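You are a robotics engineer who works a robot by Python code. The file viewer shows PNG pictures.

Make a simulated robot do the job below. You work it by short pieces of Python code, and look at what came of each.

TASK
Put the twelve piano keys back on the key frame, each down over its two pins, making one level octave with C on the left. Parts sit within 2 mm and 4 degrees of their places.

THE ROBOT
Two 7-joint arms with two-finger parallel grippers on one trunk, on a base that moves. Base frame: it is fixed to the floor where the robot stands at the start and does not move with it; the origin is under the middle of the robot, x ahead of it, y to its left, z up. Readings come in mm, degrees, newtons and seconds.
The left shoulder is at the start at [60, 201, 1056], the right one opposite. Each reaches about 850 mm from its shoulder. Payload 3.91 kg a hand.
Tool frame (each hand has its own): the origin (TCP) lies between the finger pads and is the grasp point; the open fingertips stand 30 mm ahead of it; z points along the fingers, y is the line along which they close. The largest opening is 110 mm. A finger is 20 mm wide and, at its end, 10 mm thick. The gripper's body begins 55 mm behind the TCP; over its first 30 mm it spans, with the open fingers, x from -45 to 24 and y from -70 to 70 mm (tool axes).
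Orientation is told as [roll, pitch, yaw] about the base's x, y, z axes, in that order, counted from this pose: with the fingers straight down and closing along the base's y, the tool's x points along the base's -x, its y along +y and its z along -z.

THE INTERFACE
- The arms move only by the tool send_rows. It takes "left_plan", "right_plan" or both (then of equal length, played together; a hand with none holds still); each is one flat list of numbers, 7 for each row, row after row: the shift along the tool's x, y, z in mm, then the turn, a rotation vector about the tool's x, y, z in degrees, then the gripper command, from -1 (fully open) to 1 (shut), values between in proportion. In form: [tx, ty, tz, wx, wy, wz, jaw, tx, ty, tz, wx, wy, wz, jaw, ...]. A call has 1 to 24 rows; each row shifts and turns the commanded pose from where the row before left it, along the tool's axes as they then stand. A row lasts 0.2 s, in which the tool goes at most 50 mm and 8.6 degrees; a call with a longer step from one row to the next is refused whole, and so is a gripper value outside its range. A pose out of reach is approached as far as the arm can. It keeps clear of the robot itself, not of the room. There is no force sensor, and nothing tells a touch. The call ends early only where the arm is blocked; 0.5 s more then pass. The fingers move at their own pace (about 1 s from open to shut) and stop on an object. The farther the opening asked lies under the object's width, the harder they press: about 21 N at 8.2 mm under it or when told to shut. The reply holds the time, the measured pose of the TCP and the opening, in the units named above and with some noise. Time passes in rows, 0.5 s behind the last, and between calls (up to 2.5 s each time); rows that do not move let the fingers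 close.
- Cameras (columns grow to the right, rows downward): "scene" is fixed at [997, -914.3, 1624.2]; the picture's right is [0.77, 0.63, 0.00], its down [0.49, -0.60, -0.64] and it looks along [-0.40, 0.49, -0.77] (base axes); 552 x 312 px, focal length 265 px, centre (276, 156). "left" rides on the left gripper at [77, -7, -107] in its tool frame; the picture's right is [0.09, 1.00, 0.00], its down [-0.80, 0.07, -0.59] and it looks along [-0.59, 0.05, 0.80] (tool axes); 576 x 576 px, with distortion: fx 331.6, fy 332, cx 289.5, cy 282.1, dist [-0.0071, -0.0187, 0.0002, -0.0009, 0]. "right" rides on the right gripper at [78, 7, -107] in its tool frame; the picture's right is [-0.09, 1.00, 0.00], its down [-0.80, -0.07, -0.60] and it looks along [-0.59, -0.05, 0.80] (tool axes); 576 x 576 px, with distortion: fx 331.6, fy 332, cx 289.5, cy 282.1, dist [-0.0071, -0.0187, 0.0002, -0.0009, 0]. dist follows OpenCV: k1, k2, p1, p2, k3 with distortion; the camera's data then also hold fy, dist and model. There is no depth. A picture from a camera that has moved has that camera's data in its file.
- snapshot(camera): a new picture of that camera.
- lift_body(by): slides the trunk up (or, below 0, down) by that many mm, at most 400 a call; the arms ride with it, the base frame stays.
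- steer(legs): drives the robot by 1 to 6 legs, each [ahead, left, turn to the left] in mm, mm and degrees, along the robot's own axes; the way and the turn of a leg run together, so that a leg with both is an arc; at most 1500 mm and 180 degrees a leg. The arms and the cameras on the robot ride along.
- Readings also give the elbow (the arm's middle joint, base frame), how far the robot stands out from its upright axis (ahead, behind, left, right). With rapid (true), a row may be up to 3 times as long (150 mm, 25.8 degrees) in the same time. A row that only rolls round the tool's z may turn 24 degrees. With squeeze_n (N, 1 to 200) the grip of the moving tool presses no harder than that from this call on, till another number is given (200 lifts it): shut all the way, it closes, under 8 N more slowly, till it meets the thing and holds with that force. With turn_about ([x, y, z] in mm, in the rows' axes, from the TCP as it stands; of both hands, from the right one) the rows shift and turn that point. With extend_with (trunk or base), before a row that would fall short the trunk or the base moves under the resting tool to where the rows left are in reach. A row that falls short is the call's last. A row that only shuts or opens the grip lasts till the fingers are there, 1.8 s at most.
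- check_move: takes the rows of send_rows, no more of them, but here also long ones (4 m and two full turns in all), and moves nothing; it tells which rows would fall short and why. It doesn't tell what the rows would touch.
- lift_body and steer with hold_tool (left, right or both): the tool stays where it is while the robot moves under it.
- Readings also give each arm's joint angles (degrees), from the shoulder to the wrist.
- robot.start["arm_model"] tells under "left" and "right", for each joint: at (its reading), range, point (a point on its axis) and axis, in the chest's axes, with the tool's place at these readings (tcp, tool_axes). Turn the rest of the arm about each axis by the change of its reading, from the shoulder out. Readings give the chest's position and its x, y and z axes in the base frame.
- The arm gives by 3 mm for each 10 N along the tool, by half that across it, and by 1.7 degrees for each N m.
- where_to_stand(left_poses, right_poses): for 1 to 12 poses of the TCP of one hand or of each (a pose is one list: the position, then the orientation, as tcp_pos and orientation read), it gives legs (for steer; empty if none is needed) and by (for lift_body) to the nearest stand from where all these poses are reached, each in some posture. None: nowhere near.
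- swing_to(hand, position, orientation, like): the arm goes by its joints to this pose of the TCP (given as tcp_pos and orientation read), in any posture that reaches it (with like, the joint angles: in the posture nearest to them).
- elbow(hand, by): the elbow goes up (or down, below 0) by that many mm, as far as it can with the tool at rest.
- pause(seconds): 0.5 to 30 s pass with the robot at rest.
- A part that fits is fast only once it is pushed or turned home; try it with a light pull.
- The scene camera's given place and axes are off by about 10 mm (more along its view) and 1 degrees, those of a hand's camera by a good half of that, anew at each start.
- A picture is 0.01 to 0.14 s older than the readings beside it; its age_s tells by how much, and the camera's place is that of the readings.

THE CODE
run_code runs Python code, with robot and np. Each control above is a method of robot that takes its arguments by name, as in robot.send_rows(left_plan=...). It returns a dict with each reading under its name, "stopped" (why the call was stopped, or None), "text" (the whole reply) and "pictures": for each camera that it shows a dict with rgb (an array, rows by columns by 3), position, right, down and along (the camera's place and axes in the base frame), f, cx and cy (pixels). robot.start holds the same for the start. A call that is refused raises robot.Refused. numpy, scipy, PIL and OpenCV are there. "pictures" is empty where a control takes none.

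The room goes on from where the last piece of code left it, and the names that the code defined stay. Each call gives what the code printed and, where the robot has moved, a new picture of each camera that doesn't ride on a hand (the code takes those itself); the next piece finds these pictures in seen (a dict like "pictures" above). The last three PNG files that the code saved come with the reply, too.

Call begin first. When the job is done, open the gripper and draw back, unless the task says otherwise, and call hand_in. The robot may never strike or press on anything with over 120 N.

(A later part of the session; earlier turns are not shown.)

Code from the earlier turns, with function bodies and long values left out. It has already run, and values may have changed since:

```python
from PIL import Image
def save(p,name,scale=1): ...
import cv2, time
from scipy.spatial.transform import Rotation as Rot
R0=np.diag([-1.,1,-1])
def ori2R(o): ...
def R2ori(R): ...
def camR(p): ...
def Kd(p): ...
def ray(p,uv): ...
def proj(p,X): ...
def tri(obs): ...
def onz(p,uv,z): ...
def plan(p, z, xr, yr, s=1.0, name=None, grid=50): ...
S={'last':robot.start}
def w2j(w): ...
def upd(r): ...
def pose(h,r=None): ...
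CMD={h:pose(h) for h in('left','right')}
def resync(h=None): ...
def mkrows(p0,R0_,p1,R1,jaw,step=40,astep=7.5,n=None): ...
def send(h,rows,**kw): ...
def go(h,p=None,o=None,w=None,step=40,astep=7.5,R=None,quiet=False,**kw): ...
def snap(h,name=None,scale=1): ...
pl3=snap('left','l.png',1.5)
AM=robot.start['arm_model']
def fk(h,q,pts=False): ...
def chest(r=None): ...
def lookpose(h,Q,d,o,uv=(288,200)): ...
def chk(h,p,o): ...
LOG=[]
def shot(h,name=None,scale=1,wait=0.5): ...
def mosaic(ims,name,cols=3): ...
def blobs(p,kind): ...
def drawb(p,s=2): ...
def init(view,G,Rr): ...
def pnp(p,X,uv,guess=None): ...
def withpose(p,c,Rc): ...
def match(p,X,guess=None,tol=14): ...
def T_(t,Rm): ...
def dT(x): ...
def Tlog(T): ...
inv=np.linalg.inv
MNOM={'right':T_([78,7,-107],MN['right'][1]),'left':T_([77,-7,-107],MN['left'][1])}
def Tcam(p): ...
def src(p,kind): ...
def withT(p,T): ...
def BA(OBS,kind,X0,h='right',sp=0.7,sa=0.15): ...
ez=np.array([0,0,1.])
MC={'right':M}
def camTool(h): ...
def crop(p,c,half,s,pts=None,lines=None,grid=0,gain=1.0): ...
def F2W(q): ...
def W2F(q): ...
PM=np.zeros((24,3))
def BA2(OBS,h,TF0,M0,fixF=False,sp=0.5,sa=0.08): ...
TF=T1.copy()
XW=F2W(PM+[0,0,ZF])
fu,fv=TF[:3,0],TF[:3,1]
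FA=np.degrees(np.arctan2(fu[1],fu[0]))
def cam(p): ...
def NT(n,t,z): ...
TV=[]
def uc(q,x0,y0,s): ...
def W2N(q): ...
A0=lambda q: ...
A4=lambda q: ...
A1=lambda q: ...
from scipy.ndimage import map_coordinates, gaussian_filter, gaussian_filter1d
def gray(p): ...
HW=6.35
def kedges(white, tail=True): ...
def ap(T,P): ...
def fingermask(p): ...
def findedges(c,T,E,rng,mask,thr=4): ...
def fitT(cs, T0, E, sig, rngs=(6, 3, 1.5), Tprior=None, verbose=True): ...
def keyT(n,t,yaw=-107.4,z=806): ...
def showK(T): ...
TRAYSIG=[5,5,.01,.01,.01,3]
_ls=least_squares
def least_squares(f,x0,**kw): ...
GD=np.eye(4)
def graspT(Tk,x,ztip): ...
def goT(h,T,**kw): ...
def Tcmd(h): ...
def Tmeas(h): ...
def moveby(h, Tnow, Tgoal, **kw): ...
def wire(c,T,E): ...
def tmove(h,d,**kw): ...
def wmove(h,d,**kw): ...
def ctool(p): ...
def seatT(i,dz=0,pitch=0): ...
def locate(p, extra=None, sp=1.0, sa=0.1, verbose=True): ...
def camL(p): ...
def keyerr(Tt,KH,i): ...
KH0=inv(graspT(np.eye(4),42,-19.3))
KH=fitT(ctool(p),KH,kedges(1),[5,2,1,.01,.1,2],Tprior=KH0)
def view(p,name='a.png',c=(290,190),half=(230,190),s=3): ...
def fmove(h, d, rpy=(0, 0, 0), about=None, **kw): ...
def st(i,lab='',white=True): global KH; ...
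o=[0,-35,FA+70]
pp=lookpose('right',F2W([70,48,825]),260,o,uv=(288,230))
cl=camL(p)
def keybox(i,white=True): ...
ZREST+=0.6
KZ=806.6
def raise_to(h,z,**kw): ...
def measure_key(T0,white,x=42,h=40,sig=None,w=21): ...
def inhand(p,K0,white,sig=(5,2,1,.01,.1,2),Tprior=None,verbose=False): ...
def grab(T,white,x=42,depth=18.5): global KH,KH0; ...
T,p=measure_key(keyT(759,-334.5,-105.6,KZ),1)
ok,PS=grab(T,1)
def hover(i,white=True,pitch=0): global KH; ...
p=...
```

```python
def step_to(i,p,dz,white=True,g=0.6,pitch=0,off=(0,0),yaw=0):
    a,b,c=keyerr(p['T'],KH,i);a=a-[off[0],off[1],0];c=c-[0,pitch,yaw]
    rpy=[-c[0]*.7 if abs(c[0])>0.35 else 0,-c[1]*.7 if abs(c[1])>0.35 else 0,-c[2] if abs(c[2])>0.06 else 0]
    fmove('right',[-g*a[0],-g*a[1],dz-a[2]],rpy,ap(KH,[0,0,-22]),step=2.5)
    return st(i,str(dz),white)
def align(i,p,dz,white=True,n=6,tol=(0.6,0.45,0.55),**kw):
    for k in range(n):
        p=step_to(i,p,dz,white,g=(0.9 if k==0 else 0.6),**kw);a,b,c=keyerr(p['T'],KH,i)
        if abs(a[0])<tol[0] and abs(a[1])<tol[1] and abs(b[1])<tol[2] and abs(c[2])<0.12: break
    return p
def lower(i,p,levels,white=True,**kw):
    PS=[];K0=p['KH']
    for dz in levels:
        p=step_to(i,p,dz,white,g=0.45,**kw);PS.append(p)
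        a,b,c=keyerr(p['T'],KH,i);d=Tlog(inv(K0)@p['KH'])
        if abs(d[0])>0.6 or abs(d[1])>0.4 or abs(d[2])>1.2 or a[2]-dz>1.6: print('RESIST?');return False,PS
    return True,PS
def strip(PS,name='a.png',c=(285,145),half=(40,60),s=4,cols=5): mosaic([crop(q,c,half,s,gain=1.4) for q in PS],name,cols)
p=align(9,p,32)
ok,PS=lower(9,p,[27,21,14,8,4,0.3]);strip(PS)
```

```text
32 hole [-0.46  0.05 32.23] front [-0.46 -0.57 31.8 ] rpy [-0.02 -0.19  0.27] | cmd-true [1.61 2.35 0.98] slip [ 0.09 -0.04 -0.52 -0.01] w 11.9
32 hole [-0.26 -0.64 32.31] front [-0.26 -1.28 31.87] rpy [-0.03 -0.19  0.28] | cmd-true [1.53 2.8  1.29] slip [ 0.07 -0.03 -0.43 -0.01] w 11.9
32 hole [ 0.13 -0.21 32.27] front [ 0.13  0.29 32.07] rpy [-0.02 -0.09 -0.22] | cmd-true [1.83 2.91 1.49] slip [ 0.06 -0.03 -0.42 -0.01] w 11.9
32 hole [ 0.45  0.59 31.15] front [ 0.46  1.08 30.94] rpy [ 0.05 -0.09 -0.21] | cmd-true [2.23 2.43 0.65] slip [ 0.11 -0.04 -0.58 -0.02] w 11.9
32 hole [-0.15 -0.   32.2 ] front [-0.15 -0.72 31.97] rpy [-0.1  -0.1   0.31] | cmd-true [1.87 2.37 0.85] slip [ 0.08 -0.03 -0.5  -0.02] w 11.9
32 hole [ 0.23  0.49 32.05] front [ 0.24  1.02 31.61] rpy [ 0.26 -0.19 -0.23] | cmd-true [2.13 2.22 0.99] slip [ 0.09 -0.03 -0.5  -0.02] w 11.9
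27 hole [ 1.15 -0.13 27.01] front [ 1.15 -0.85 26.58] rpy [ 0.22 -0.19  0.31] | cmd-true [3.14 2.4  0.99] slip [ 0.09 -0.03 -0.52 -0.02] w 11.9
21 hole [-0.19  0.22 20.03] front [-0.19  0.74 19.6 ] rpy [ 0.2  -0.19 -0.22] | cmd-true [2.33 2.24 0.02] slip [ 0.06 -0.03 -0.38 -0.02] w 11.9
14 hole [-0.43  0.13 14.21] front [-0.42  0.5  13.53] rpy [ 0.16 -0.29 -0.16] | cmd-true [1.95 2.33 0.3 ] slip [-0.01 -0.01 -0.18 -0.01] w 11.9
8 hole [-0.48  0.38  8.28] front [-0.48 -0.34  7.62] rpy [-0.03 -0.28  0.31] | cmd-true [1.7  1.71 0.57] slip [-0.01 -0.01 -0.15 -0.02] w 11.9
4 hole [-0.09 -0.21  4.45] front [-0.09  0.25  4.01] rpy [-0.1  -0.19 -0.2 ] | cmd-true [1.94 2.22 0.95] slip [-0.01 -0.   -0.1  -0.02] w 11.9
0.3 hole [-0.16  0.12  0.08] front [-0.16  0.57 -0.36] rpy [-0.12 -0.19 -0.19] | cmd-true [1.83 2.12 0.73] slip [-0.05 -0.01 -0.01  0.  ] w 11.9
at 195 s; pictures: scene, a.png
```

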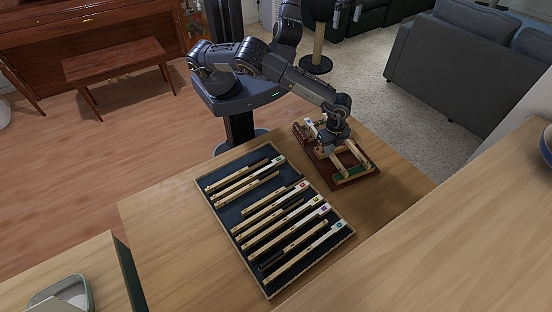

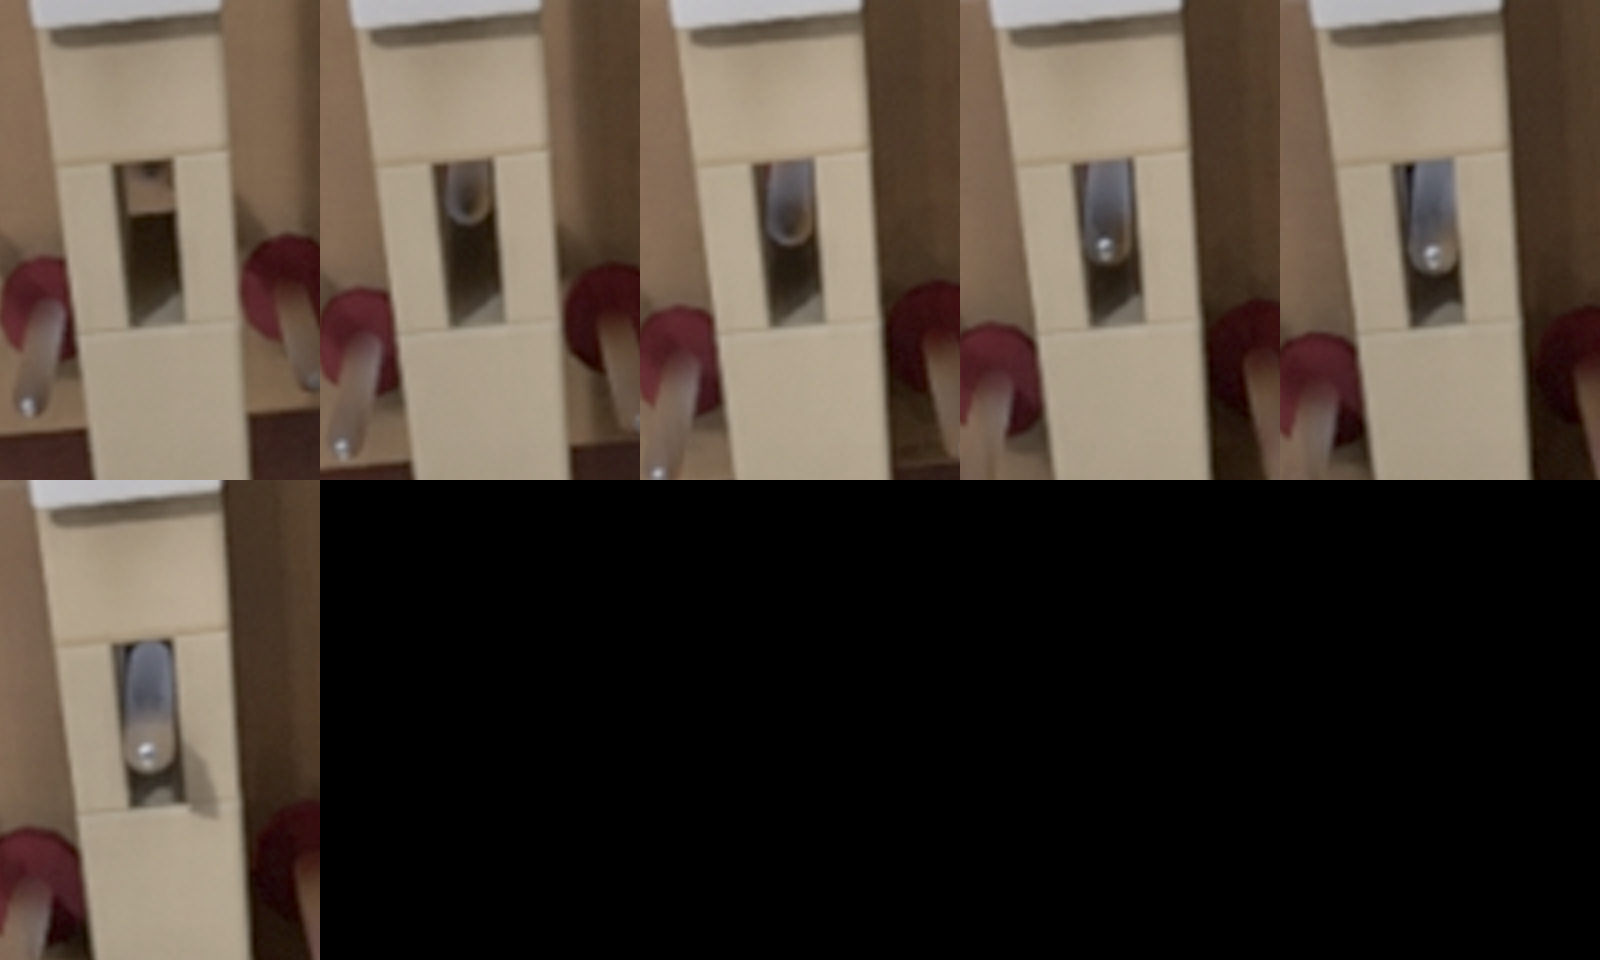

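```python
def release(i,white=True,w=17.5):
    go('right',w=w,quiet=True);p=st(i,'rel',white);print('settled',Tlog(inv(seatT(i))@p['T']@p['KH']))
    wmove('right',[0,0,45],step=10,quiet=True);return p
p=release(9)
wmove('right',[0,0,20],quiet=True)
def yawnow():
    p=shot('right');T=locate(p,verbose=False);f=lambda T:Rot.from_matrix(TF[:3,:3].T@T[:3,:3]@R0).as_euler('xyz',degrees=True)
    return f(T),f(src(p,'cmd')),p['r']['right_joint angles']
print(yawnow())
for d in [.1,.1,.1,.1,.1,.1,.1,-.1,-.1,-.1,-.1,-.1,-.1,-.1,1,-1,-1,1,.5,-.5,-.5,.5]:
    fmove('right',[0,0,0],(0,0,d));a,b,q=yawnow();print(d,'true %.2f cmd %.2f diff %.2f'%(a[2],b[2],a[2]-b[2]),q)
```

```text
rel hole [0.14 0.16 0.32] front [0.15 0.64 0.09] rpy [-0.22 -0.1  -0.2 ] | cmd-true [2.18 2.03 0.89] slip [ 0.17 -0.1  -1.15  0.03] w 17.8
settled [ 0.27  0.15 -0.84 -0.22 -0.1  -0.18]
(array([-0.13, -0.09, -0.06]), array([ 0.36, -0.03,  0.46]), [-19.1, 66.4, 16.1, 54.8, -34.4, 72.9, 51.3])
0.1 true -0.05 cmd 0.56 diff -0.61 [-19.1, 66.4, 16.1, 54.9, -34.4, 72.9, 51.4]
0.1 true 0.46 cmd 0.66 diff -0.20 [-19.1, 66.3, 16.2, 54.9, -34.4, 73.0, 50.9]
0.1 true 0.45 cmd 0.76 diff -0.31 [-19.1, 66.3, 16.2, 54.9, -34.4, 73.0, 50.9]
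0.1 true 0.46 cmd 0.86 diff -0.40 [-19.1, 66.3, 16.2, 54.9, -34.4, 73.0, 50.9]
0.1 true 0.45 cmd 0.96 diff -0.51 [-19.1, 66.3, 16.2, 54.9, -34.4, 73.0, 50.9]
0.1 true 0.45 cmd 1.06 diff -0.61 [-19.1, 66.3, 16.2, 54.9, -34.4, 73.0, 50.9]
0.1 true 0.93 cmd 1.16 diff -0.23 [-18.9, 66.1, 16.4, 55.3, -34.5, 72.5, 50.4]
-0.1 true 0.92 cmd 1.06 diff -0.14 [-18.9, 66.1, 16.4, 55.3, -34.5, 72.5, 50.4]
-0.1 true 0.62 cmd 0.96 diff -0.34 [-19.0, 66.1, 16.3, 55.3, -34.4, 72.7, 50.7]
-0.1 true 0.63 cmd 0.86 diff -0.23 [-19.0, 66.1, 16.3, 55.3, -34.4, 72.7, 50.7]
-0.1 true 0.62 cmd 0.76 diff -0.14 [-18.9, 66.3, 16.3, 54.9, -34.4, 72.8, 50.5]
-0.1 true 0.14 cmd 0.66 diff -0.52 [-18.9, 66.2, 16.2, 55.0, -34.3, 72.9, 51.0]
-0.1 true 0.16 cmd 0.56 diff -0.40 [-19.0, 66.2, 16.2, 55.0, -34.3, 72.9, 51.1]
-0.1 true 0.15 cmd 0.46 diff -0.31 [-19.0, 66.3, 16.1, 54.9, -34.3, 72.8, 51.0]
1 true 1.14 cmd 1.46 diff -0.32 [-19.0, 66.3, 16.3, 54.8, -34.4, 73.0, 50.1]
-1 true 0.17 cmd 0.46 diff -0.28 [-19.1, 66.3, 16.1, 54.9, -34.2, 73.0, 51.0]
-1 true -0.85 cmd -0.54 diff -0.31 [-19.2, 66.4, 15.9, 54.6, -34.0, 73.2, 51.9]
1 true 0.14 cmd 0.46 diff -0.32 [-18.9, 66.2, 16.1, 55.1, -34.1, 72.6, 50.9]
0.5 true 0.66 cmd 0.96 diff -0.30 [-18.9, 66.1, 16.2, 55.2, -34.2, 72.7, 50.5]
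-0.5 true 0.14 cmd 0.46 diff -0.32 [-19.0, 66.3, 16.1, 54.9, -34.1, 72.8, 50.9]
-0.5 true -0.30 cmd -0.04 diff -0.26 [-19.1, 66.4, 15.9, 54.6, -34.0, 73.0, 51.3]
0.5 true 0.14 cmd 0.46 diff -0.32 [-19.1, 66.2, 16.0, 54.9, -34.0, 73.0, 50.9]
at 219 s; pictures: scene
```

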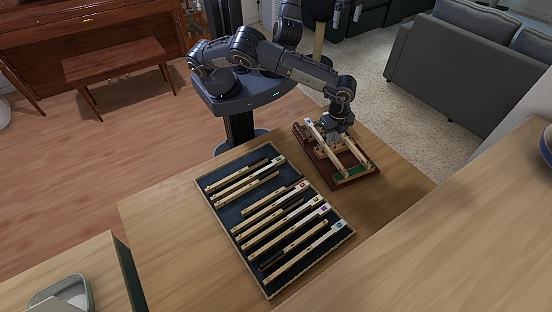

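```python
def set_ori(i,p,white=True,pitch=0,dz=38,yaw=0,n=4):
    for k in range(n):
        a,b,c=keyerr(p['T'],KH,i);c=c-[0,pitch,yaw]
        if k>0 and abs(c[2])<0.08 and abs(c[0])<0.3 and abs(c[1])<0.3: break
        hole=ap(KH,[0,0,-22]);g=1 if k==0 else 0.7
        fmove('right',[0,0,0],(0,0,0.9),hole)
        fmove('right',[-g*a[0],-g*a[1],dz-a[2]],(-c[0]*g,-c[1]*g,-c[2]-0.9),hole,step=5)
        p=st(i,'ori',white)
    return p
def step_to(i,p,dz,white=True,g=0.6,off=(0,0)):
    a,b,c=keyerr(p['T'],KH,i);a=a-[off[0],off[1],0]
    fmove('right',[-g*a[0],-g*a[1],dz-a[2]],step=2.5)
    return st(i,str(dz),white)
def align(i,p,dz,white=True,n=4,tol=(0.6,0.45,0.55),**kw):
    for k in range(n):
        p=step_to(i,p,dz+(k%2)*1.0,white,g=0.6,**kw);a,b,c=keyerr(p['T'],KH,i)
        if abs(a[0])<tol[0] and abs(a[1])<tol[1]: break
    return p
raise_to('right',950)
go('right',NT(845,-375,930),[0,0,-105.6],w=21)
T,p=measure_key(keyT(846,-331,-105.6,KZ),1)
Image.fromarray(crop(p,(290,180),(150,180),2.5,lines=wire(cam(p),T,kedges(1)),gain=1.2)).save('a.png')
```

```text
right at [ 694.3 -612.1  933.5] [0.2, -0.1, -105.8] err [ 0.11 -1.57  3.5 ] [-0.15 -0.17 -0.2 ] w 20.7 t 223.0
  edges 0:17/-0.79 1:17/0.32 3:7/-0.05 4:1/-0.00 mad 1.06
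key [ 847.29 -329.24  806.6    -0.     -0.   -109.43]
at 224 s; pictures: scene, a.png
```

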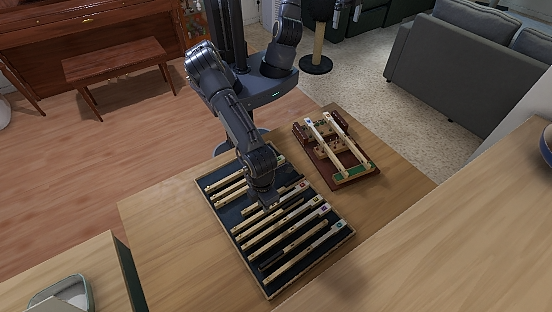

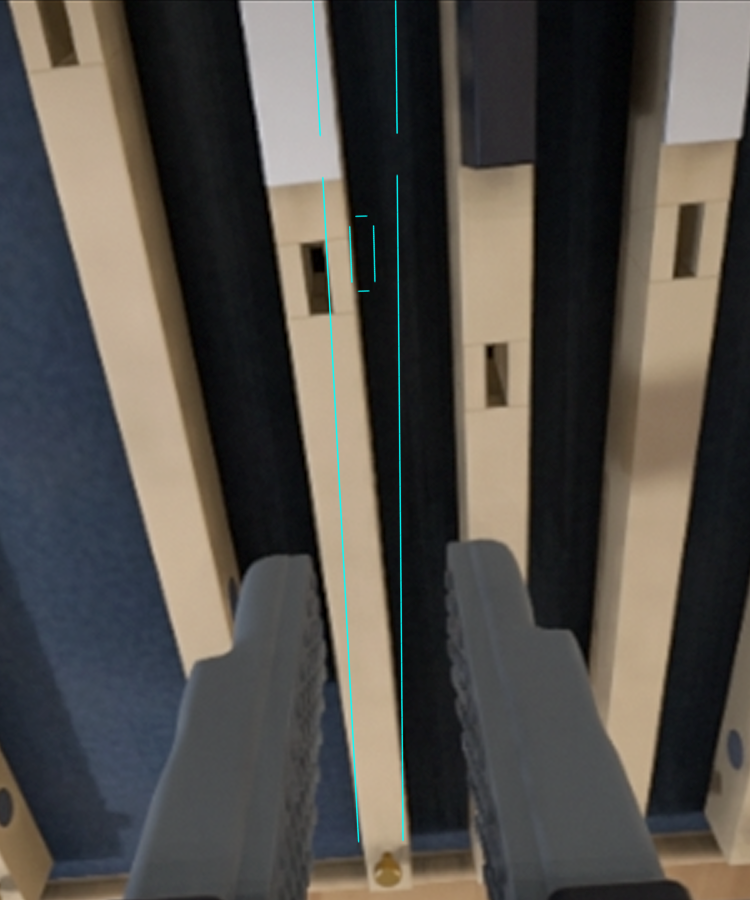

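```python
print('C',W2N(onz(cam(p),(266.6,110.8),KZ)),'b8',W2N(onz(cam(p),(338.4,149.8),KZ)),'E',W2N(onz(cam(p),(414.5,96),KZ)))
c=cam(TV[2]);seed={}
for nm,uv in {'b6':(289,71),'C':(343,128),'b8':(384,150),'E':(432,117),'B':(485,111),'b11':(531,150)}.items():
    seed[nm]=W2N(onz(c,uv,KZ));print(nm,seed[nm])
print('G',W2N(onz(cam(TV[1]),(305,293),KZ)),'b11',W2N(onz(cam(TV[1]),(286,268),KZ)))
print('b6',W2N(tri([(c,(289,71)),A1((917,256))])[0]),'cap',W2N(tri([(c,(305,241)),A1((255,342))])[0]))
s0=W2N(onz(cam(p),(266.6,110.8),KZ))
T,p=measure_key(keyT(s0[0],s0[1],-105.6,KZ),1)
Image.fromarray(crop(p,(290,180),(150,180),2.5,lines=wire(cam(p),T,kedges(1)),gain=1.2)).save('a.png')
```

```text
C [ 838.91 -332.57  806.6 ] b8 [ 871.92 -351.82  806.6 ] E [ 905.49 -330.52  806.6 ]
b6 [ 803.05 -292.19  806.6 ]
C [ 840.37 -332.04  806.6 ]
b8 [ 872.53 -350.72  806.6 ]
E [ 906.28 -329.6   806.6 ]
B [ 945.1  -328.25  806.6 ]
b11 [ 989.4  -359.41  806.6 ]
G [1028.67 -338.25  806.6 ] b11 [ 991.18 -357.47  806.6 ]
b6 [ 803.41 -292.03  810.24] cap [ 806.56 -420.79  816.94]
  edges 0:41/0.23 1:41/0.26 2:7/0.18 3:7/0.11 4:5/-0.07 5:5/-0.07 6:5/0.23 7:5/0.33 mad 0.22
key [ 840.01 -330.93  806.6    -0.     -0.   -105.59]
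at 225 s; pictures: scene, a.png
```

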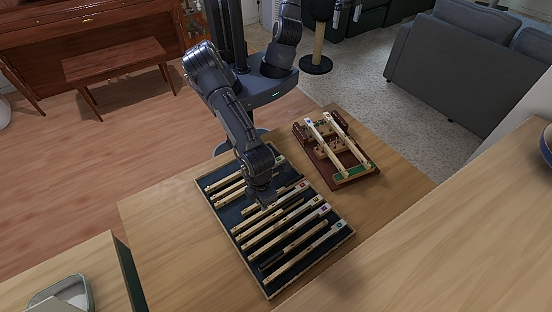

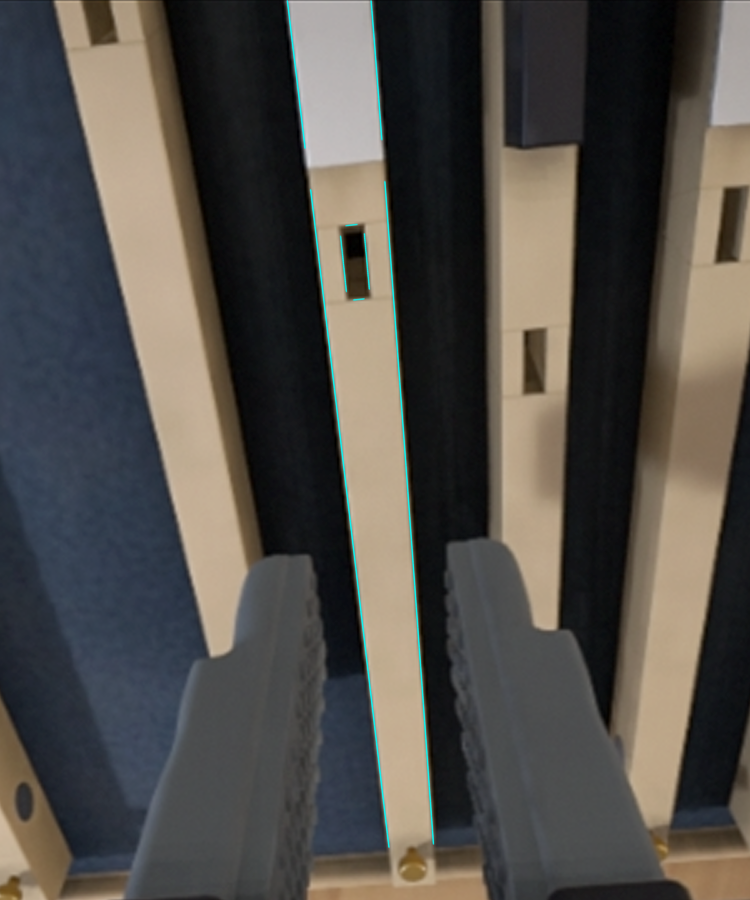

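```python
def tips(p,c,XT,rad=4,thr=14):
    if 'dog' not in p:
        b=p['rgb'][...,2].astype(float)*.6+p['rgb'][...,1]*.4
        p['dog']=gaussian_filter(b,0.9)-gaussian_filter(b,2.2)
    D=p['dog'];m=fingermask(p);U=proj(c,XT);idx=[];uv=[];sc=[]
    for i,u in enumerate(U):
        x,y=np.round(u).astype(int)
        if not(rad+2<x<573-rad and rad+2<y<573-rad) or m[y,x]: continue
        W=D[y-rad:y+rad+1,x-rad:x+rad+1];j,k=np.unravel_index(W.argmax(),W.shape)
        if j in(0,2*rad) or k in(0,2*rad) or W[j,k]<thr*0.5: continue
        yy,xx=y-rad+j,x-rad+k
        hx=D[yy,xx-1]-2*D[yy,xx]+D[yy,xx+1];hy=D[yy-1,xx]-2*D[yy,xx]+D[yy+1,xx]
        if max(hx,hy)>-1.5 or min(hx,hy)/max(hx,hy)>3: continue
        idx.append(i);uv.append((xx+.5*(D[yy,xx-1]-D[yy,xx+1])/hx,yy+.5*(D[yy-1,xx]-D[yy+1,xx])/hy));sc.append(W[j,k])
    return np.array(idx,int),np.array(uv).reshape(-1,2),np.array(sc)
DS=[]
for q in LOG:
    if 'T' in q and 'KH' in q:
        c=camL(q);idx,uv,sc=tips(q,c,XW[12:]+ez*30);DS.append((c,idx,uv,sc))
def f(x): return np.concatenate([(proj(c,XW[12:][idx]+TF[:3,:3]@x)-uv).ravel() for c,idx,uv,sc in DS if len(idx)])
s=least_squares(f,[0,0,30],loss='cauchy',f_scale=.3);print(s.x,np.median(np.abs(s.fun)),np.percentile(np.abs(s.fun),[80,90,95]),np.mean([len(d[1]) for d in DS]));TIPO=s.x
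for c,idx,uv,sc in DS[::6]: print(idx,sc.round(),(proj(c,XW[12:][idx]+TF[:3,:3]@TIPO)-uv).T.round(1))
```

```text
[-0.16 -0.13 29.83] 0.24345366753647824 [0.5  0.8  1.32] 8.24
[ 0  1  3  4  5  6  7  8  9 10] [17. 11. 30. 37. 39. 31. 39. 23. 31. 31.] [[ 0.4 -0.3  0.1  0.3  0.1 -0.3 -0.2 -0.5 -0.3 -0.7]
 [-0.8  0.2 -0.1 -0.2  0.  -0.4 -0.6 -0.6 -0.4 -0.9]]
[0 1 2 3 4 5 6 7 8] [36. 38. 32. 37. 35. 41. 46. 46. 34.] [[-0.5 -0.3 -0.2 -0.3  0.1 -0.1 -0.6 -0.  -0.5]
 [ 0.1 -0.2 -0.  -0.7  0.2  0.2 -1.2 -0.1 -1.1]]
[ 1  3  5  6  7 10 11] [25. 27. 38. 42. 29. 32. 39.] [[-0.1  0.1 -0.1 -0.   0.2  0.2  0.3]
 [ 0.  -0.4  0.4 -0.7 -0.2  0.   0.1]]
[ 3  4  5  6  7 10 11] [28. 41. 41. 34. 38. 31. 48.] [[ 0.1 -0.   0.3  0.2  0.1  0.1  0.3]
 [-0.2  0.1 -0.1 -0.6 -0.3 -0.4 -0.4]]
[ 3  4  5  6  7  9 11] [30. 46. 44. 43. 41. 33. 47.] [[ 0.3 -0.1 -0.   0.2 -0.2 -0.6  0.2]
 [ 0.2  0.2  0.3 -2.1  0.5 -3.1  0.4]]
at 225 s; pictures: none, as the robot has not moved
```

```python
def XTIP(): return XW[12:]+TF[:3,:3]@TIPO
def locate(p,sp=1.0,sa=0.1,verbose=True,T0=None,search=9):
    h=p['h'];T0=src(p,'tcp') if T0 is None else T0;c=withT(p,T0@MC[h]);XT=XTIP()
    tips(p,c,XT);D=np.clip(p['dog'],0,25)*(1-fingermask(p));D=cv2.dilate(D,np.ones((2,2)));U=proj(c,XT)
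    best=(-1,0,0)
    for dx in range(-search,search+1):
        for dy in range(-search,search+1):
            v=map_coordinates(D,(U+[dx,dy])[:,::-1].T,order=1).sum()-0.05*(dx*dx+dy*dy)
            if v>best[0]: best=(v,dx,dy)
    s=least_squares(lambda x:np.r_[(proj(withT(p,T0@dT(x)@MC[h]),XT)-U-best[1:]).ravel(),x/np.array([sp]*3+[sa]*3)],np.zeros(6));x=s.x
    for it in range(2):
        c=withT(p,T0@dT(x)@MC[h]);it_,uvt,sc=tips(p,c,XT,rad=4 if it==0 else 3);idx,uv=match(p,XW,guess=c,tol=5 if it==0 else 2.0)
        def f(x):
            c=withT(p,T0@dT(x)@MC[h]);r=[]
            if len(idx): r.append((proj(c,XW[idx])-uv).ravel()/0.25)
            if len(it_): r.append((proj(c,XT[it_])-uvt).ravel()/0.45)
            return np.concatenate(r+[x/np.array([sp]*3+[sa]*3)])
        s=least_squares(f,x,loss='cauchy',f_scale=2);x=s.x
    p['nloc']=(len(idx),len(it_),round(float(np.median(np.abs(s.fun[:-6]))),2) if len(s.fun)>6 else 9)
    if verbose or len(idx)+len(it_)<5: print('  loc',p['nloc'],'corr',x)
    p['T']=T0@dT(x);return p['T']
for q in [q for q in LOG if 'T' in q and 'KH' in q][::4]:
    To=q['T'];Tn=locate(q,verbose=False);print(q['nloc'],Tlog(inv(To)@Tn))
def st(i,lab='',white=True):
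    p=shot('right');Tt=locate(p,verbose=False)
    Kn=inhand(p,KH,white,Tprior=KH0);p['KH']=Kn
    a,b,c=keyerr(Tt,KH,i)
    print(lab,'hole',a,'front %.2f %.2f'%tuple(b[1:]),'rpy',c,'| c-t',Tlog(inv(Tt)@src(p,'cmd'))[:3],'slip',Tlog(inv(KH)@Kn)[[0,1,2,5]],'w',p['r']['right_gripper_width'],p['nloc']);return p
ok,PS=grab(T,1)
if ok:
    p=hover(0);p=set_ori(0,p);view(p)
```

```text
(10, 10, 0.51) [ 0.17 -0.01 -0.12 -0.01 -0.14  0.01]
(10, 7, 0.5) [ 0.01 -0.06 -0.05 -0.04 -0.03  0.02]
(10, 8, 0.53) [-0.06 -0.04  0.02 -0.01  0.02  0.04]
(7, 8, 0.25) [-0.02  0.02  0.05  0.01  0.01 -0.  ]
(7, 7, 0.34) [ 0.01  0.06  0.09  0.03 -0.    0.03]
(8, 8, 0.44) [-0.01  0.07 -0.01  0.05  0.01  0.01]
(8, 6, 0.3) [-0.07  0.01  0.02 -0.01  0.07 -0.02]
before close [43.24  0.64 10.46 -0.    0.25 -0.16]
  edges 0:10/0.11 1:19/0.01 2:7/0.33 3:7/0.37 4:5/-0.30 5:5/-0.27 6:4/-0.17 7:4/0.05 mad 0.14
closed [44.02  0.13 11.2  -0.    0.25 -0.01] 11.7
lift 5 [-0.02  0.02  0.06 -0.    0.   -0.02] 11.7
lift 15 [ 0.03  0.03 -0.23 -0.    0.01 -0.04] 11.7
up [ 0.06  0.05 -0.4  -0.    0.02 -0.07] 11.7
75 hole [  4.9  -13.72  73.43] front -7.28 72.85 rpy [-0.08 -0.25 -2.77] | c-t [ 5.42 15.55 -1.44] slip [ 0.16  0.03 -0.6   0.03] w 11.7 (8, 11, 0.58)
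38 hole [ 0.89 -7.25 56.63] front -3.66 55.86 rpy [ 0.02 -0.33 -1.54] | c-t [ 6.18 24.08 17.45] slip [ 0.16  0.03 -0.73 -0.01] w 11.7 (5, 8, 0.48)
ori hole [ 0.63 -5.33 49.04] front -5.37 47.92 rpy [ 0.45 -0.47  0.02] | c-t [ 6.14 29.6  29.06] slip [ 0.09  0.02 -0.43 -0.02] w 11.7 (5, 7, 0.55)
ori hole [-1.2  -3.62 41.01] front -3.78 38.91 rpy [ 0.13 -0.9   0.07] | c-t [ 4.56 31.72 32.51] slip [ 0.1   0.03 -0.45 -0.04] w 11.7 (5, 8, 0.49)
ori hole [-1.5  -4.06 39.05] front -4.24 38.97 rpy [ 0.33 -0.03  0.07] | c-t [ 3.07 34.68 33.59] slip [ 0.12  0.03 -0.5  -0.05] w 11.7 (5, 8, 0.55)
ori hole [-1.79 -2.09 37.17] front 0.34 36.18 rpy [ 0.35 -0.41 -1.05] | c-t [ 2.41 36.45 33.09] slip [ 0.14  0.02 -0.62 -0.06] w 11.7 (5, 8, 0.46)
at 251 s; pictures: scene, a.png
```

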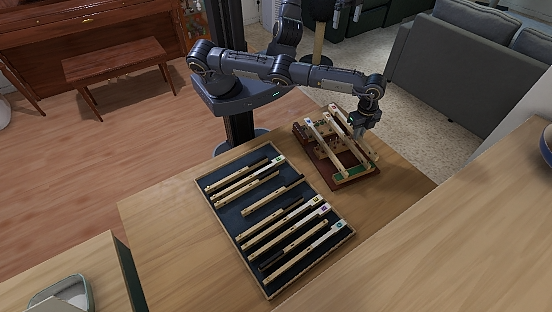

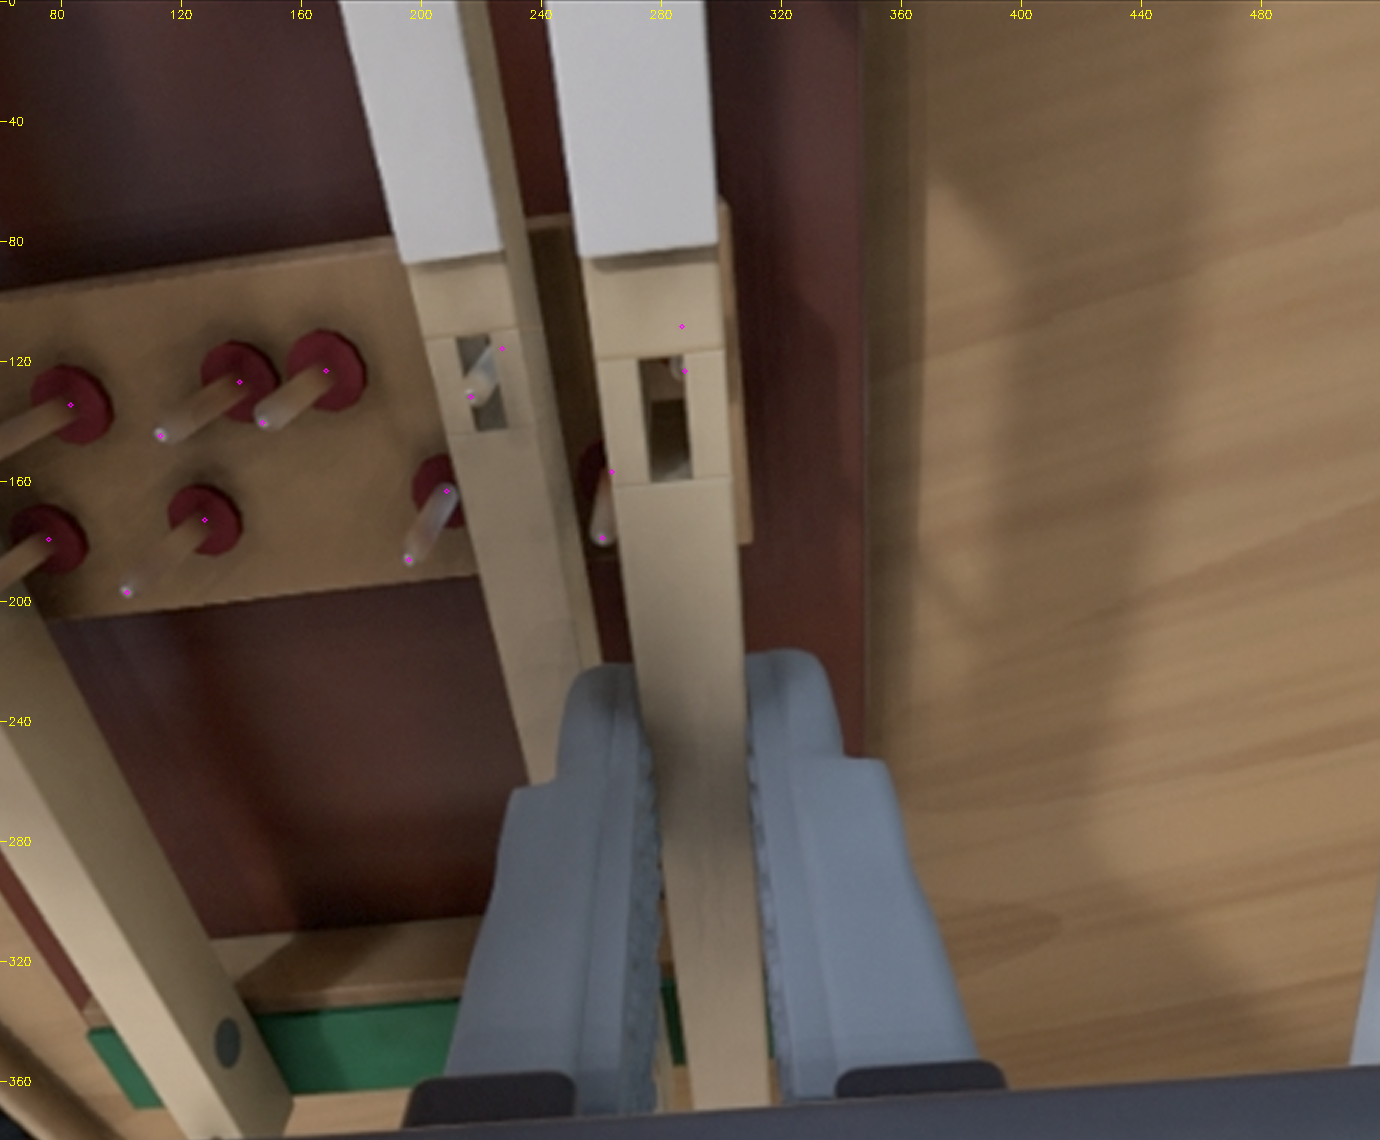

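```python
print(S['last']['text'])
resync('right');r=go('right',CMD['right'][0]+[-25,-35,60],step=15);print(r['text'])
def ik(h,p,Rm,q0):
    lo,hi=np.array(AM[h]['range']).T
    def f(q):
        a,b=fk(h,q);return np.r_[a-p,200*Rot.from_matrix(b@Rm.T).as_rotvec(),0.002*(q-q0)]
    s=_ls(f,np.clip(q0,lo+3,hi-3),bounds=(lo+2,hi-2));return s.x,np.linalg.norm(s.fun[:6])
def reach(stand,Tt,h='right',zc=1056):
    n_,t_,psi=stand;Rb=Rot.from_euler('z',-17.4+psi,degrees=True).as_matrix();c=NT(n_,t_,zc)+Rb@[3,0,0]
    sh=c+Rb@[59,-201 if h=='right' else 201,0];wr=Tt[:3,3]-Tt[:3,2]*205
    return np.linalg.norm(wr-sh)
G_={'C':seatT(0)@inv(KH),'Chi':seatT(0,75)@inv(KH),'B':seatT(11)@inv(KH),'pickG':graspT(keyT(1028,-338,-105.6),42,-18),'pickGhi':graspT(keyT(1028,-338,-105.6),42,100),'pickB':graspT(keyT(945,-328,-105.6),42,-18),'pickF':graspT(keyT(694,-336,-105.6),42,-18),'pickb2':graspT(keyT(650,-358,-105.6),42,-18)}
for stand in [(198,-80,0),(225,-40,0),(200,-120,30),(200,-160,45),(205,-200,60),(225,-240,75),(255,-290,90)]:
    print(stand,{k:int(reach(stand,T)) for k,T in G_.items()})
```

```text
time_s: 250.6
left_tcp_pos: [483.3, 196.4, 1118.3]
left_orientation: [-0.1, -0.1, -17.0]
left_gripper_width: 110.2
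left_joint angles: [-18.5, -31.4, -29.2, 111.4, -34.6, 93.0, -10.1]
left_elbow: [171.5, 233.3, 1307.9]
right_tcp_pos: [790.3, -159.9, 895.7]
right_orientation: [0.3, -0.1, -28.6]
right_gripper_width: 11.7
right_joint angles: [-33.2, 96.6, 11.2, 1.2, -27.7, 93.1, 45.3]
right_elbow: [489.7, -251.0, 1082.4]
trunk travel left (down, up): [-500.0, 90.0]
robot x, y, heading: [164.6, -135.1, -17.0]
stands out: [652.0, 287.0, 481.0, 296.0]
chest position: [170.9, -133.6, 1056.9]
chest axes: [[0.9547, -0.2976, -0.0014], [0.2976, 0.9547, -0.0016], [0.0018, 0.0011, 1.0]]
right at [ 767.  -194.8  956.4] [0.2, 0.0, -28.6] err [1.7 0.1 0.7] [-0.04  0.14 -0.  ] w 11.7 t 252.0
time_s: 252.0
left_tcp_pos: [483.2, 196.4, 1118.3]
left_orientation: [-0.1, -0.1, -17.0]
left_gripper_width: 110.2
left_joint angles: [-18.5, -31.4, -29.4, 111.5, -34.6, 92.7, -10.1]
left_elbow: [171.8, 233.8, 1309.5]
right_tcp_pos: [767.0, -194.8, 956.4]
right_orientation: [0.2, 0.0, -28.6]
right_gripper_width: 11.7
right_joint angles: [-27.9, 76.6, 18.1, 31.5, -34.1, 85.8, 51.6]
right_elbow: [476.1, -321.5, 1182.7]
right joints allow a turn about the tool's z of: [130.0, -230.0]
trunk travel left (down, up): [-500.0, 90.0]
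robot x, y, heading: [164.6, -135.1, -17.0]
stands out: [642.0, 287.0, 481.0, 294.0]
chest position: [169.7, -134.3, 1057.1]
chest axes: [[0.9547, -0.2975, -0.0014], [0.2975, 0.9547, -0.0013], [0.0017, 0.0008, 1.0]]
(198, -80, 0) {'C': 655, 'Chi': 660, 'B': 561, 'pickG': 776, 'pickGhi': 780, 'pickB': 692, 'pickF': 447, 'pickb2': 410}
(225, -40, 0) {'C': 611, 'Chi': 616, 'B': 521, 'pickG': 755, 'pickGhi': 759, 'pickB': 672, 'pickF': 431, 'pickb2': 398}
(200, -120, 30) {'C': 569, 'Chi': 575, 'B': 467, 'pickG': 685, 'pickGhi': 690, 'pickB': 602, 'pickF': 361, 'pickb2': 328}
(200, -160, 45) {'C': 541, 'Chi': 547, 'B': 437, 'pickG': 655, 'pickGhi': 660, 'pickB': 572, 'pickF': 333, 'pickb2': 302}
(205, -200, 60) {'C': 515, 'Chi': 522, 'B': 410, 'pickG': 634, 'pickGhi': 639, 'pickB': 551, 'pickF': 315, 'pickb2': 287}
(225, -240, 75) {'C': 486, 'Chi': 493, 'B': 381, 'pickG': 613, 'pickGhi': 618, 'pickB': 530, 'pickF': 300, 'pickb2': 275}
(255, -290, 90) {'C': 468, 'Chi': 475, 'B': 361, 'pickG': 594, 'pickGhi': 599, 'pickB': 511, 'pickF': 284, 'pickb2': 262}
at 252 s; pictures: scene
```

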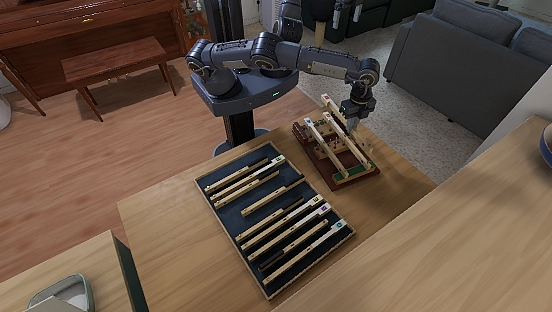

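```python
_go=go
def go(h,*a,**kw):
    r=_go(h,*a,**kw);e=np.linalg.norm(pose(h)[0]-CMD[h][0])
    if e>7 or r['stopped']:
        print('SHORT by',e,r['stopped'],r[h+'_joint angles']);resync(h);raise RuntimeError('short')
    return r
go('right',NT(700,-60,990),step=20)
go('left',NT(420,230,1120),[0,0,-17])
r=upd(robot.steer(legs=[[-35,-100,0],[0,0,85]],hold_tool='right'));resync();print(r['text'])
b=r['robot x, y, heading'];print(W2N([b[0],b[1],0]))
pl=shot('left','l.png',1.5);p=shot('right');print(Tlog(inv(KH)@inhand(p,KH,1,Tprior=KH0)))
```

```text
right at [ 651.9 -266.3  991.2] [0.1, 0.0, -28.6] err [1.87 0.28 1.2 ] [-0.13  0.18 -0.  ] w 11.7 t 254.2
left at [ 472.6   92.7 1120. ] [0.0, 0.0, -17.0] err [ 3.04 -1.18  0.  ] [0. 0. 0.] w 110.2 t 255.3
time_s: 270.0
left_tcp_pos: [-94.8, 100.0, 1120.1]
left_orientation: [0.0, 0.0, 68.0]
left_gripper_width: 110.2
left_joint angles: [-20.2, -27.6, -13.2, 118.9, -25.8, 91.0, 9.1]
left_elbow: [-256.2, -166.3, 1320.4]
right_tcp_pos: [650.3, -266.6, 990.9]
right_orientation: [0.2, 0.1, -28.5]
right_gripper_width: 11.7
right_joint angles: [40.6, -4.2, -25.4, 111.6, -11.8, 54.3, 35.3]
right_elbow: [398.6, -297.9, 1381.2]
trunk travel left (down, up): [-501.0, 89.0]
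robot x, y, heading: [103.1, -222.7, 67.6]
stands out: [287.0, 287.0, 423.0, 578.0]
chest position: [104.7, -221.4, 1057.6]
chest axes: [[0.3801, 0.9249, -0.0002], [-0.9249, 0.3801, 0.0003], [0.0003, 0.0001, 1.0]]
[ 164.98 -181.68    0.  ]
[ 0.3   0.1  -0.97  0.    0.01 -0.12]
at 271 s; pictures: scene, l.png
```

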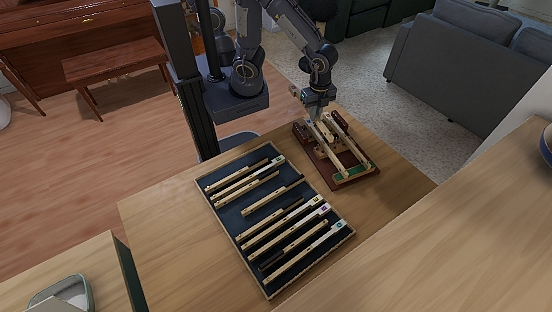

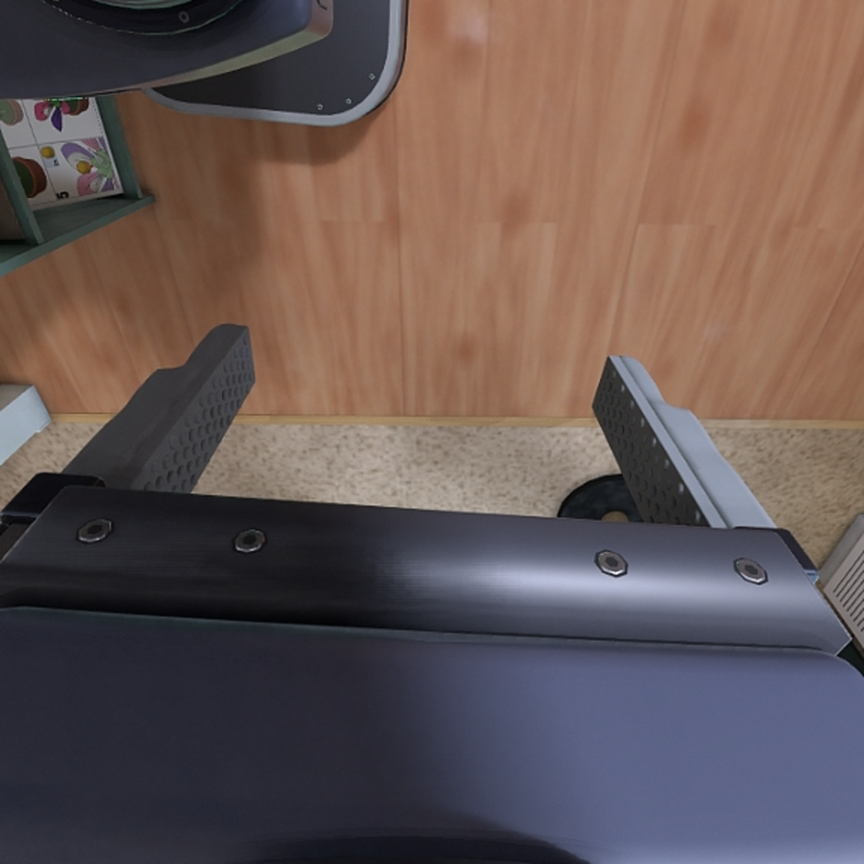

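```python
Xs,e=tri([(pl,(155/1.5,198/1.5)),(pl3,(444/1.5,338/1.5))]);print(W2N(Xs),e)
go('left',NT(330,200,1120),[0,0,68])
pl4=shot('left','l.png',1.5)
```

```text
[547.93 256.54 -43.07] [array([-0.9, -1.9]), array([1.7, 0.2])]
left at [ 373.8   91.2 1120.3] [0.0, 0.0, 67.9] err [-0.91 -0.96  0.3 ] [ 0.   0.  -0.1] w 110.2 t 274.6
at 275 s; pictures: scene, l.png
```

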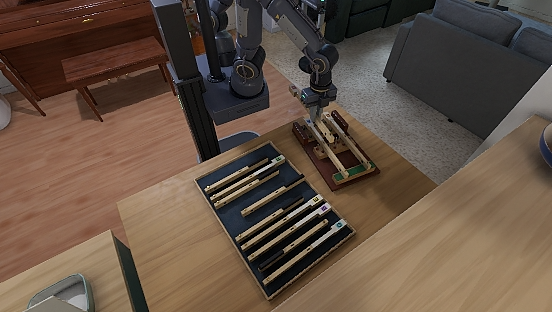

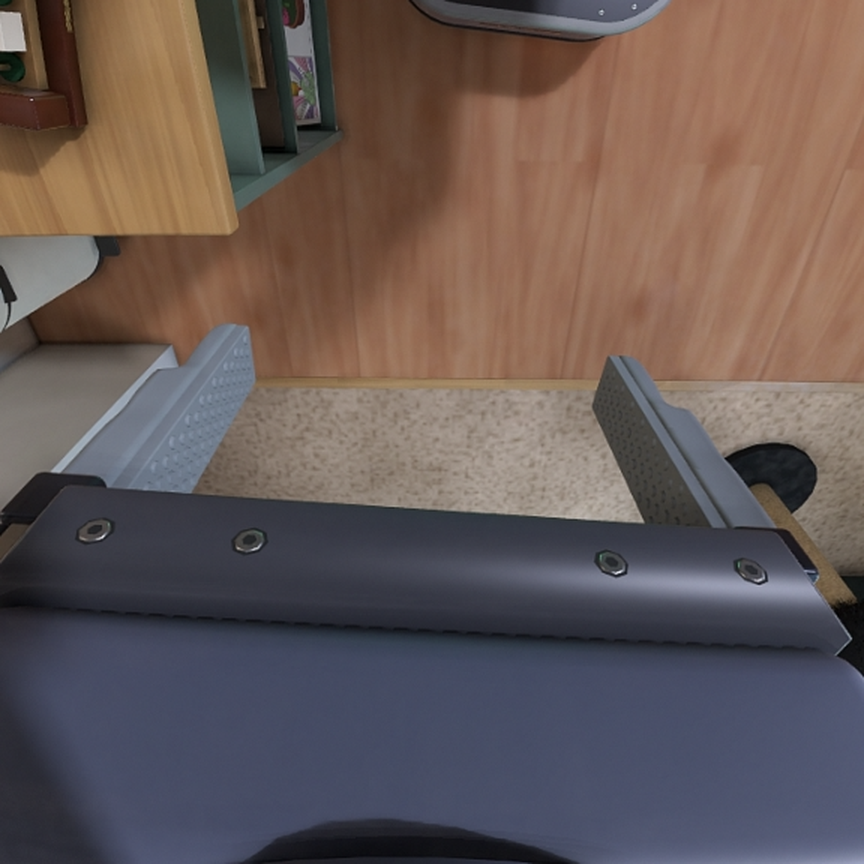

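```python
Xs,e=tri([(pl,(155/1.5,198/1.5)),(pl4,(343/1.5,133/1.5))]);print(W2N(Xs),e)
go('left',NT(400,130,1120),[0,20,68])
pl5=shot('left','l.png',1.5)
```

```text
[528.41 257.03  -9.56] [array([0.3, 0.4]), array([-0.1, -0.4])]
left at [ 420.     5.4 1120.7] [-0.1, 20.0, 68.0] err [-0.57  0.97  0.7 ] [-0.04 -0.09  0.03] w 110.2 t 276.2
at 277 s; pictures: scene, l.png
```

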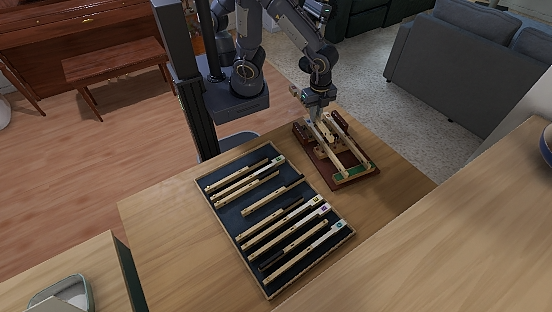

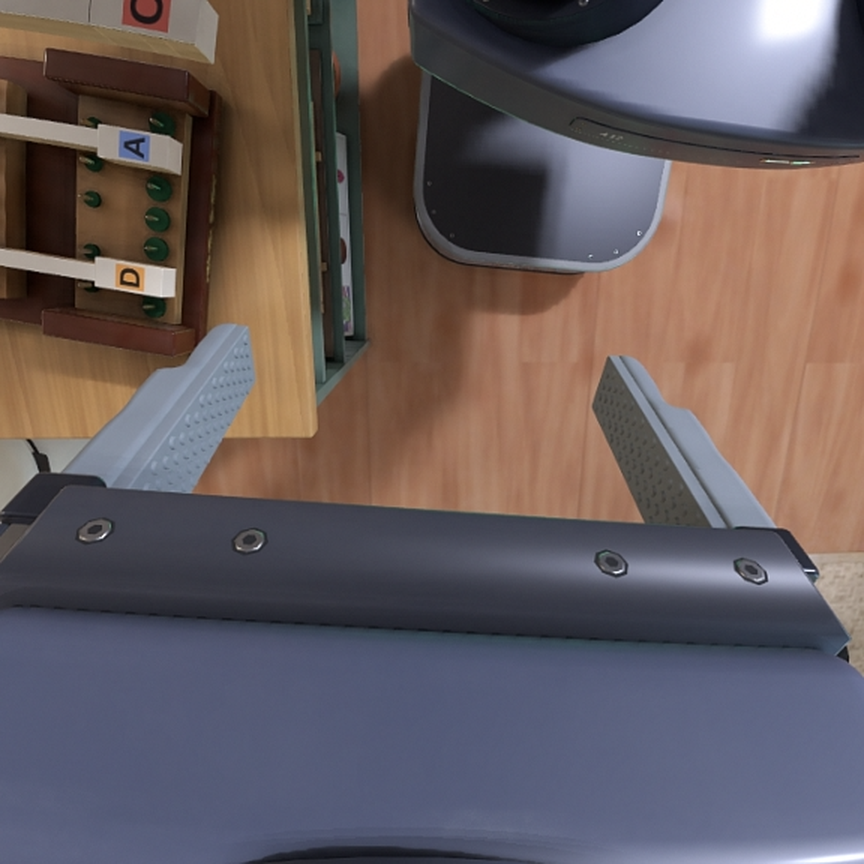

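```python
for z in (0,150,250): print(z,W2N(onz(pl5,np.array([(368,340),(358,10),(414,200),(420,90)])/1.5,z)))
go('left',NT(200,150,1120),[0,0,68])
r=upd(robot.steer(legs=[[-100,0,0],[0,0,4],[0,-85,0]],hold_tool='right'));resync();print(r['text'])
b=r['robot x, y, heading'];print(W2N([b[0],b[1],0]))
p=shot('right');print(Tlog(inv(KH)@inhand(p,KH,1,Tprior=KH0)))
for k,T in G_.items(): print(k,int(reach((*W2N([b[0],b[1],0])[:2],b[2]+17.4),T)))
```

```text
0 [[ 531.45  251.96    0.  ]
 [ 529.13 -444.11    0.  ]
 [ 414.16  -69.63    0.  ]
 [ 398.91 -293.74    0.  ]]
150 [[ 515.86  233.02  150.  ]
 [ 513.82 -379.33  150.  ]
 [ 412.68  -49.89  150.  ]
 [ 399.26 -247.05  150.  ]]
250 [[ 505.47  220.39  250.  ]
 [ 503.62 -336.15  250.  ]
 [ 411.69  -36.73  250.  ]
 [ 399.49 -215.92  250.  ]]
left at [ 234.1   83.9 1121.3] [0.1, 0.0, 67.9] err [-1.6   0.57  1.3 ] [ 0.04  0.09 -0.1 ] w 110.2 t 278.3
time_s: 283.9
left_tcp_pos: [256.3, -26.0, 1121.5]
left_orientation: [0.2, 0.0, 72.0]
left_gripper_width: 110.2
left_joint angles: [-36.7, 19.7, 12.5, 96.3, -17.5, 80.6, 54.8]
left_elbow: [-41.8, -117.8, 1378.0]
right_tcp_pos: [651.7, -265.8, 990.5]
right_orientation: [0.1, 0.4, -28.3]
right_gripper_width: 11.7
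right_joint angles: [31.8, -6.3, -15.6, 118.2, -18.3, 54.3, 61.3]
right_elbow: [439.7, -403.7, 1381.4]
trunk travel left (down, up): [-501.0, 89.0]
robot x, y, heading: [146.4, -340.1, 71.3]
stands out: [384.0, 287.0, 314.0, 512.0]
chest position: [149.2, -338.5, 1056.6]
chest axes: [[0.3155, 0.9489, -0.0009], [-0.9489, 0.3155, 0.0009], [0.0012, 0.0006, 1.0]]
[ 241.4  -280.76    0.  ]
[ 0.14  0.09 -0.64  0.   -0.01 -0.07]
C 474
Chi 481
B 369
pickG 607
pickGhi 612
pickB 524
pickF 297
pickb2 274
at 284 s; pictures: scene
```

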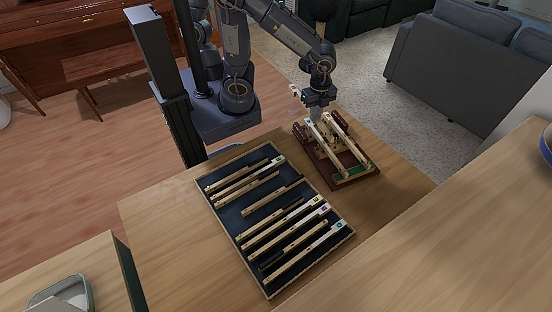

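```python
go('right',NT(730,-60,990),step=20)
oL=[0,-35,FA];pL=lookpose('left',F2W([-10,0,840]),245,oL,uv=(288,220));print(W2F(pL),W2N(pL))
print(chk('left',pL+[0,0,100],oL)['text'])
go('left',pL+[0,0,150]-60*fu,[0,-10,FA+10],step=30);go('left',pL,oL,step=20)
MC['left']=MNOM['left'].copy()
goT('right',seatT(0,80)@inv(KH),step=20,astep=4)
p=shot('right');locate(p,search=16,sp=3,sa=0.2);print(keyerr(p['T'],KH,0));view(p)
pl=shot('left',wait=0)
def lview(pl,c=(290,190),half=(200,120),s=3,gain=1.3): return np.ascontiguousarray(crop(pl,c,half,s,gain=gain)[::-1,::-1])
Image.fromarray(lview(pl,half=(280,190))).save('b.png')
```

```text
right at [ 677.3 -275.   989. ] [0.1, 0.4, -28.3] err [-1.35  0.55 -1.  ] [0. 0. 0.] w 11.7 t 285.9
[-97.28  -0.44 917.43] [520.51  60.59 917.43]
every row is in reach
left at [ 462.   -71.7 1066.1] [0.1, -9.9, -17.7] err [ 0.39 -1.62 -1.33] [ 0.12  0.07 -0.13] w 110.2 t 289.0
left at [514.6 -96.2 917.2] [0.0, -35.2, -27.7] err [-0.21  1.63 -0.23] [-0.09 -0.18 -0.15] w 110.2 t 291.2
right at [ 789.3 -158.2  939.4] [-0.1, -0.1, -27.4] err [-3.62 -0.68  0.68] [-0.01  0.19  0.09] w 11.7 t 293.5
  loc (6, 9, 0.41) corr [ 0.8  -0.82  1.64 -0.11 -0.18 -0.13]
(array([-2.36, -1.67, 80.64]), array([-2.34, -2.17, 80.61]), array([ 0.01, -0.01,  0.22]))
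at 294 s; pictures: scene, a.png, b.png
```

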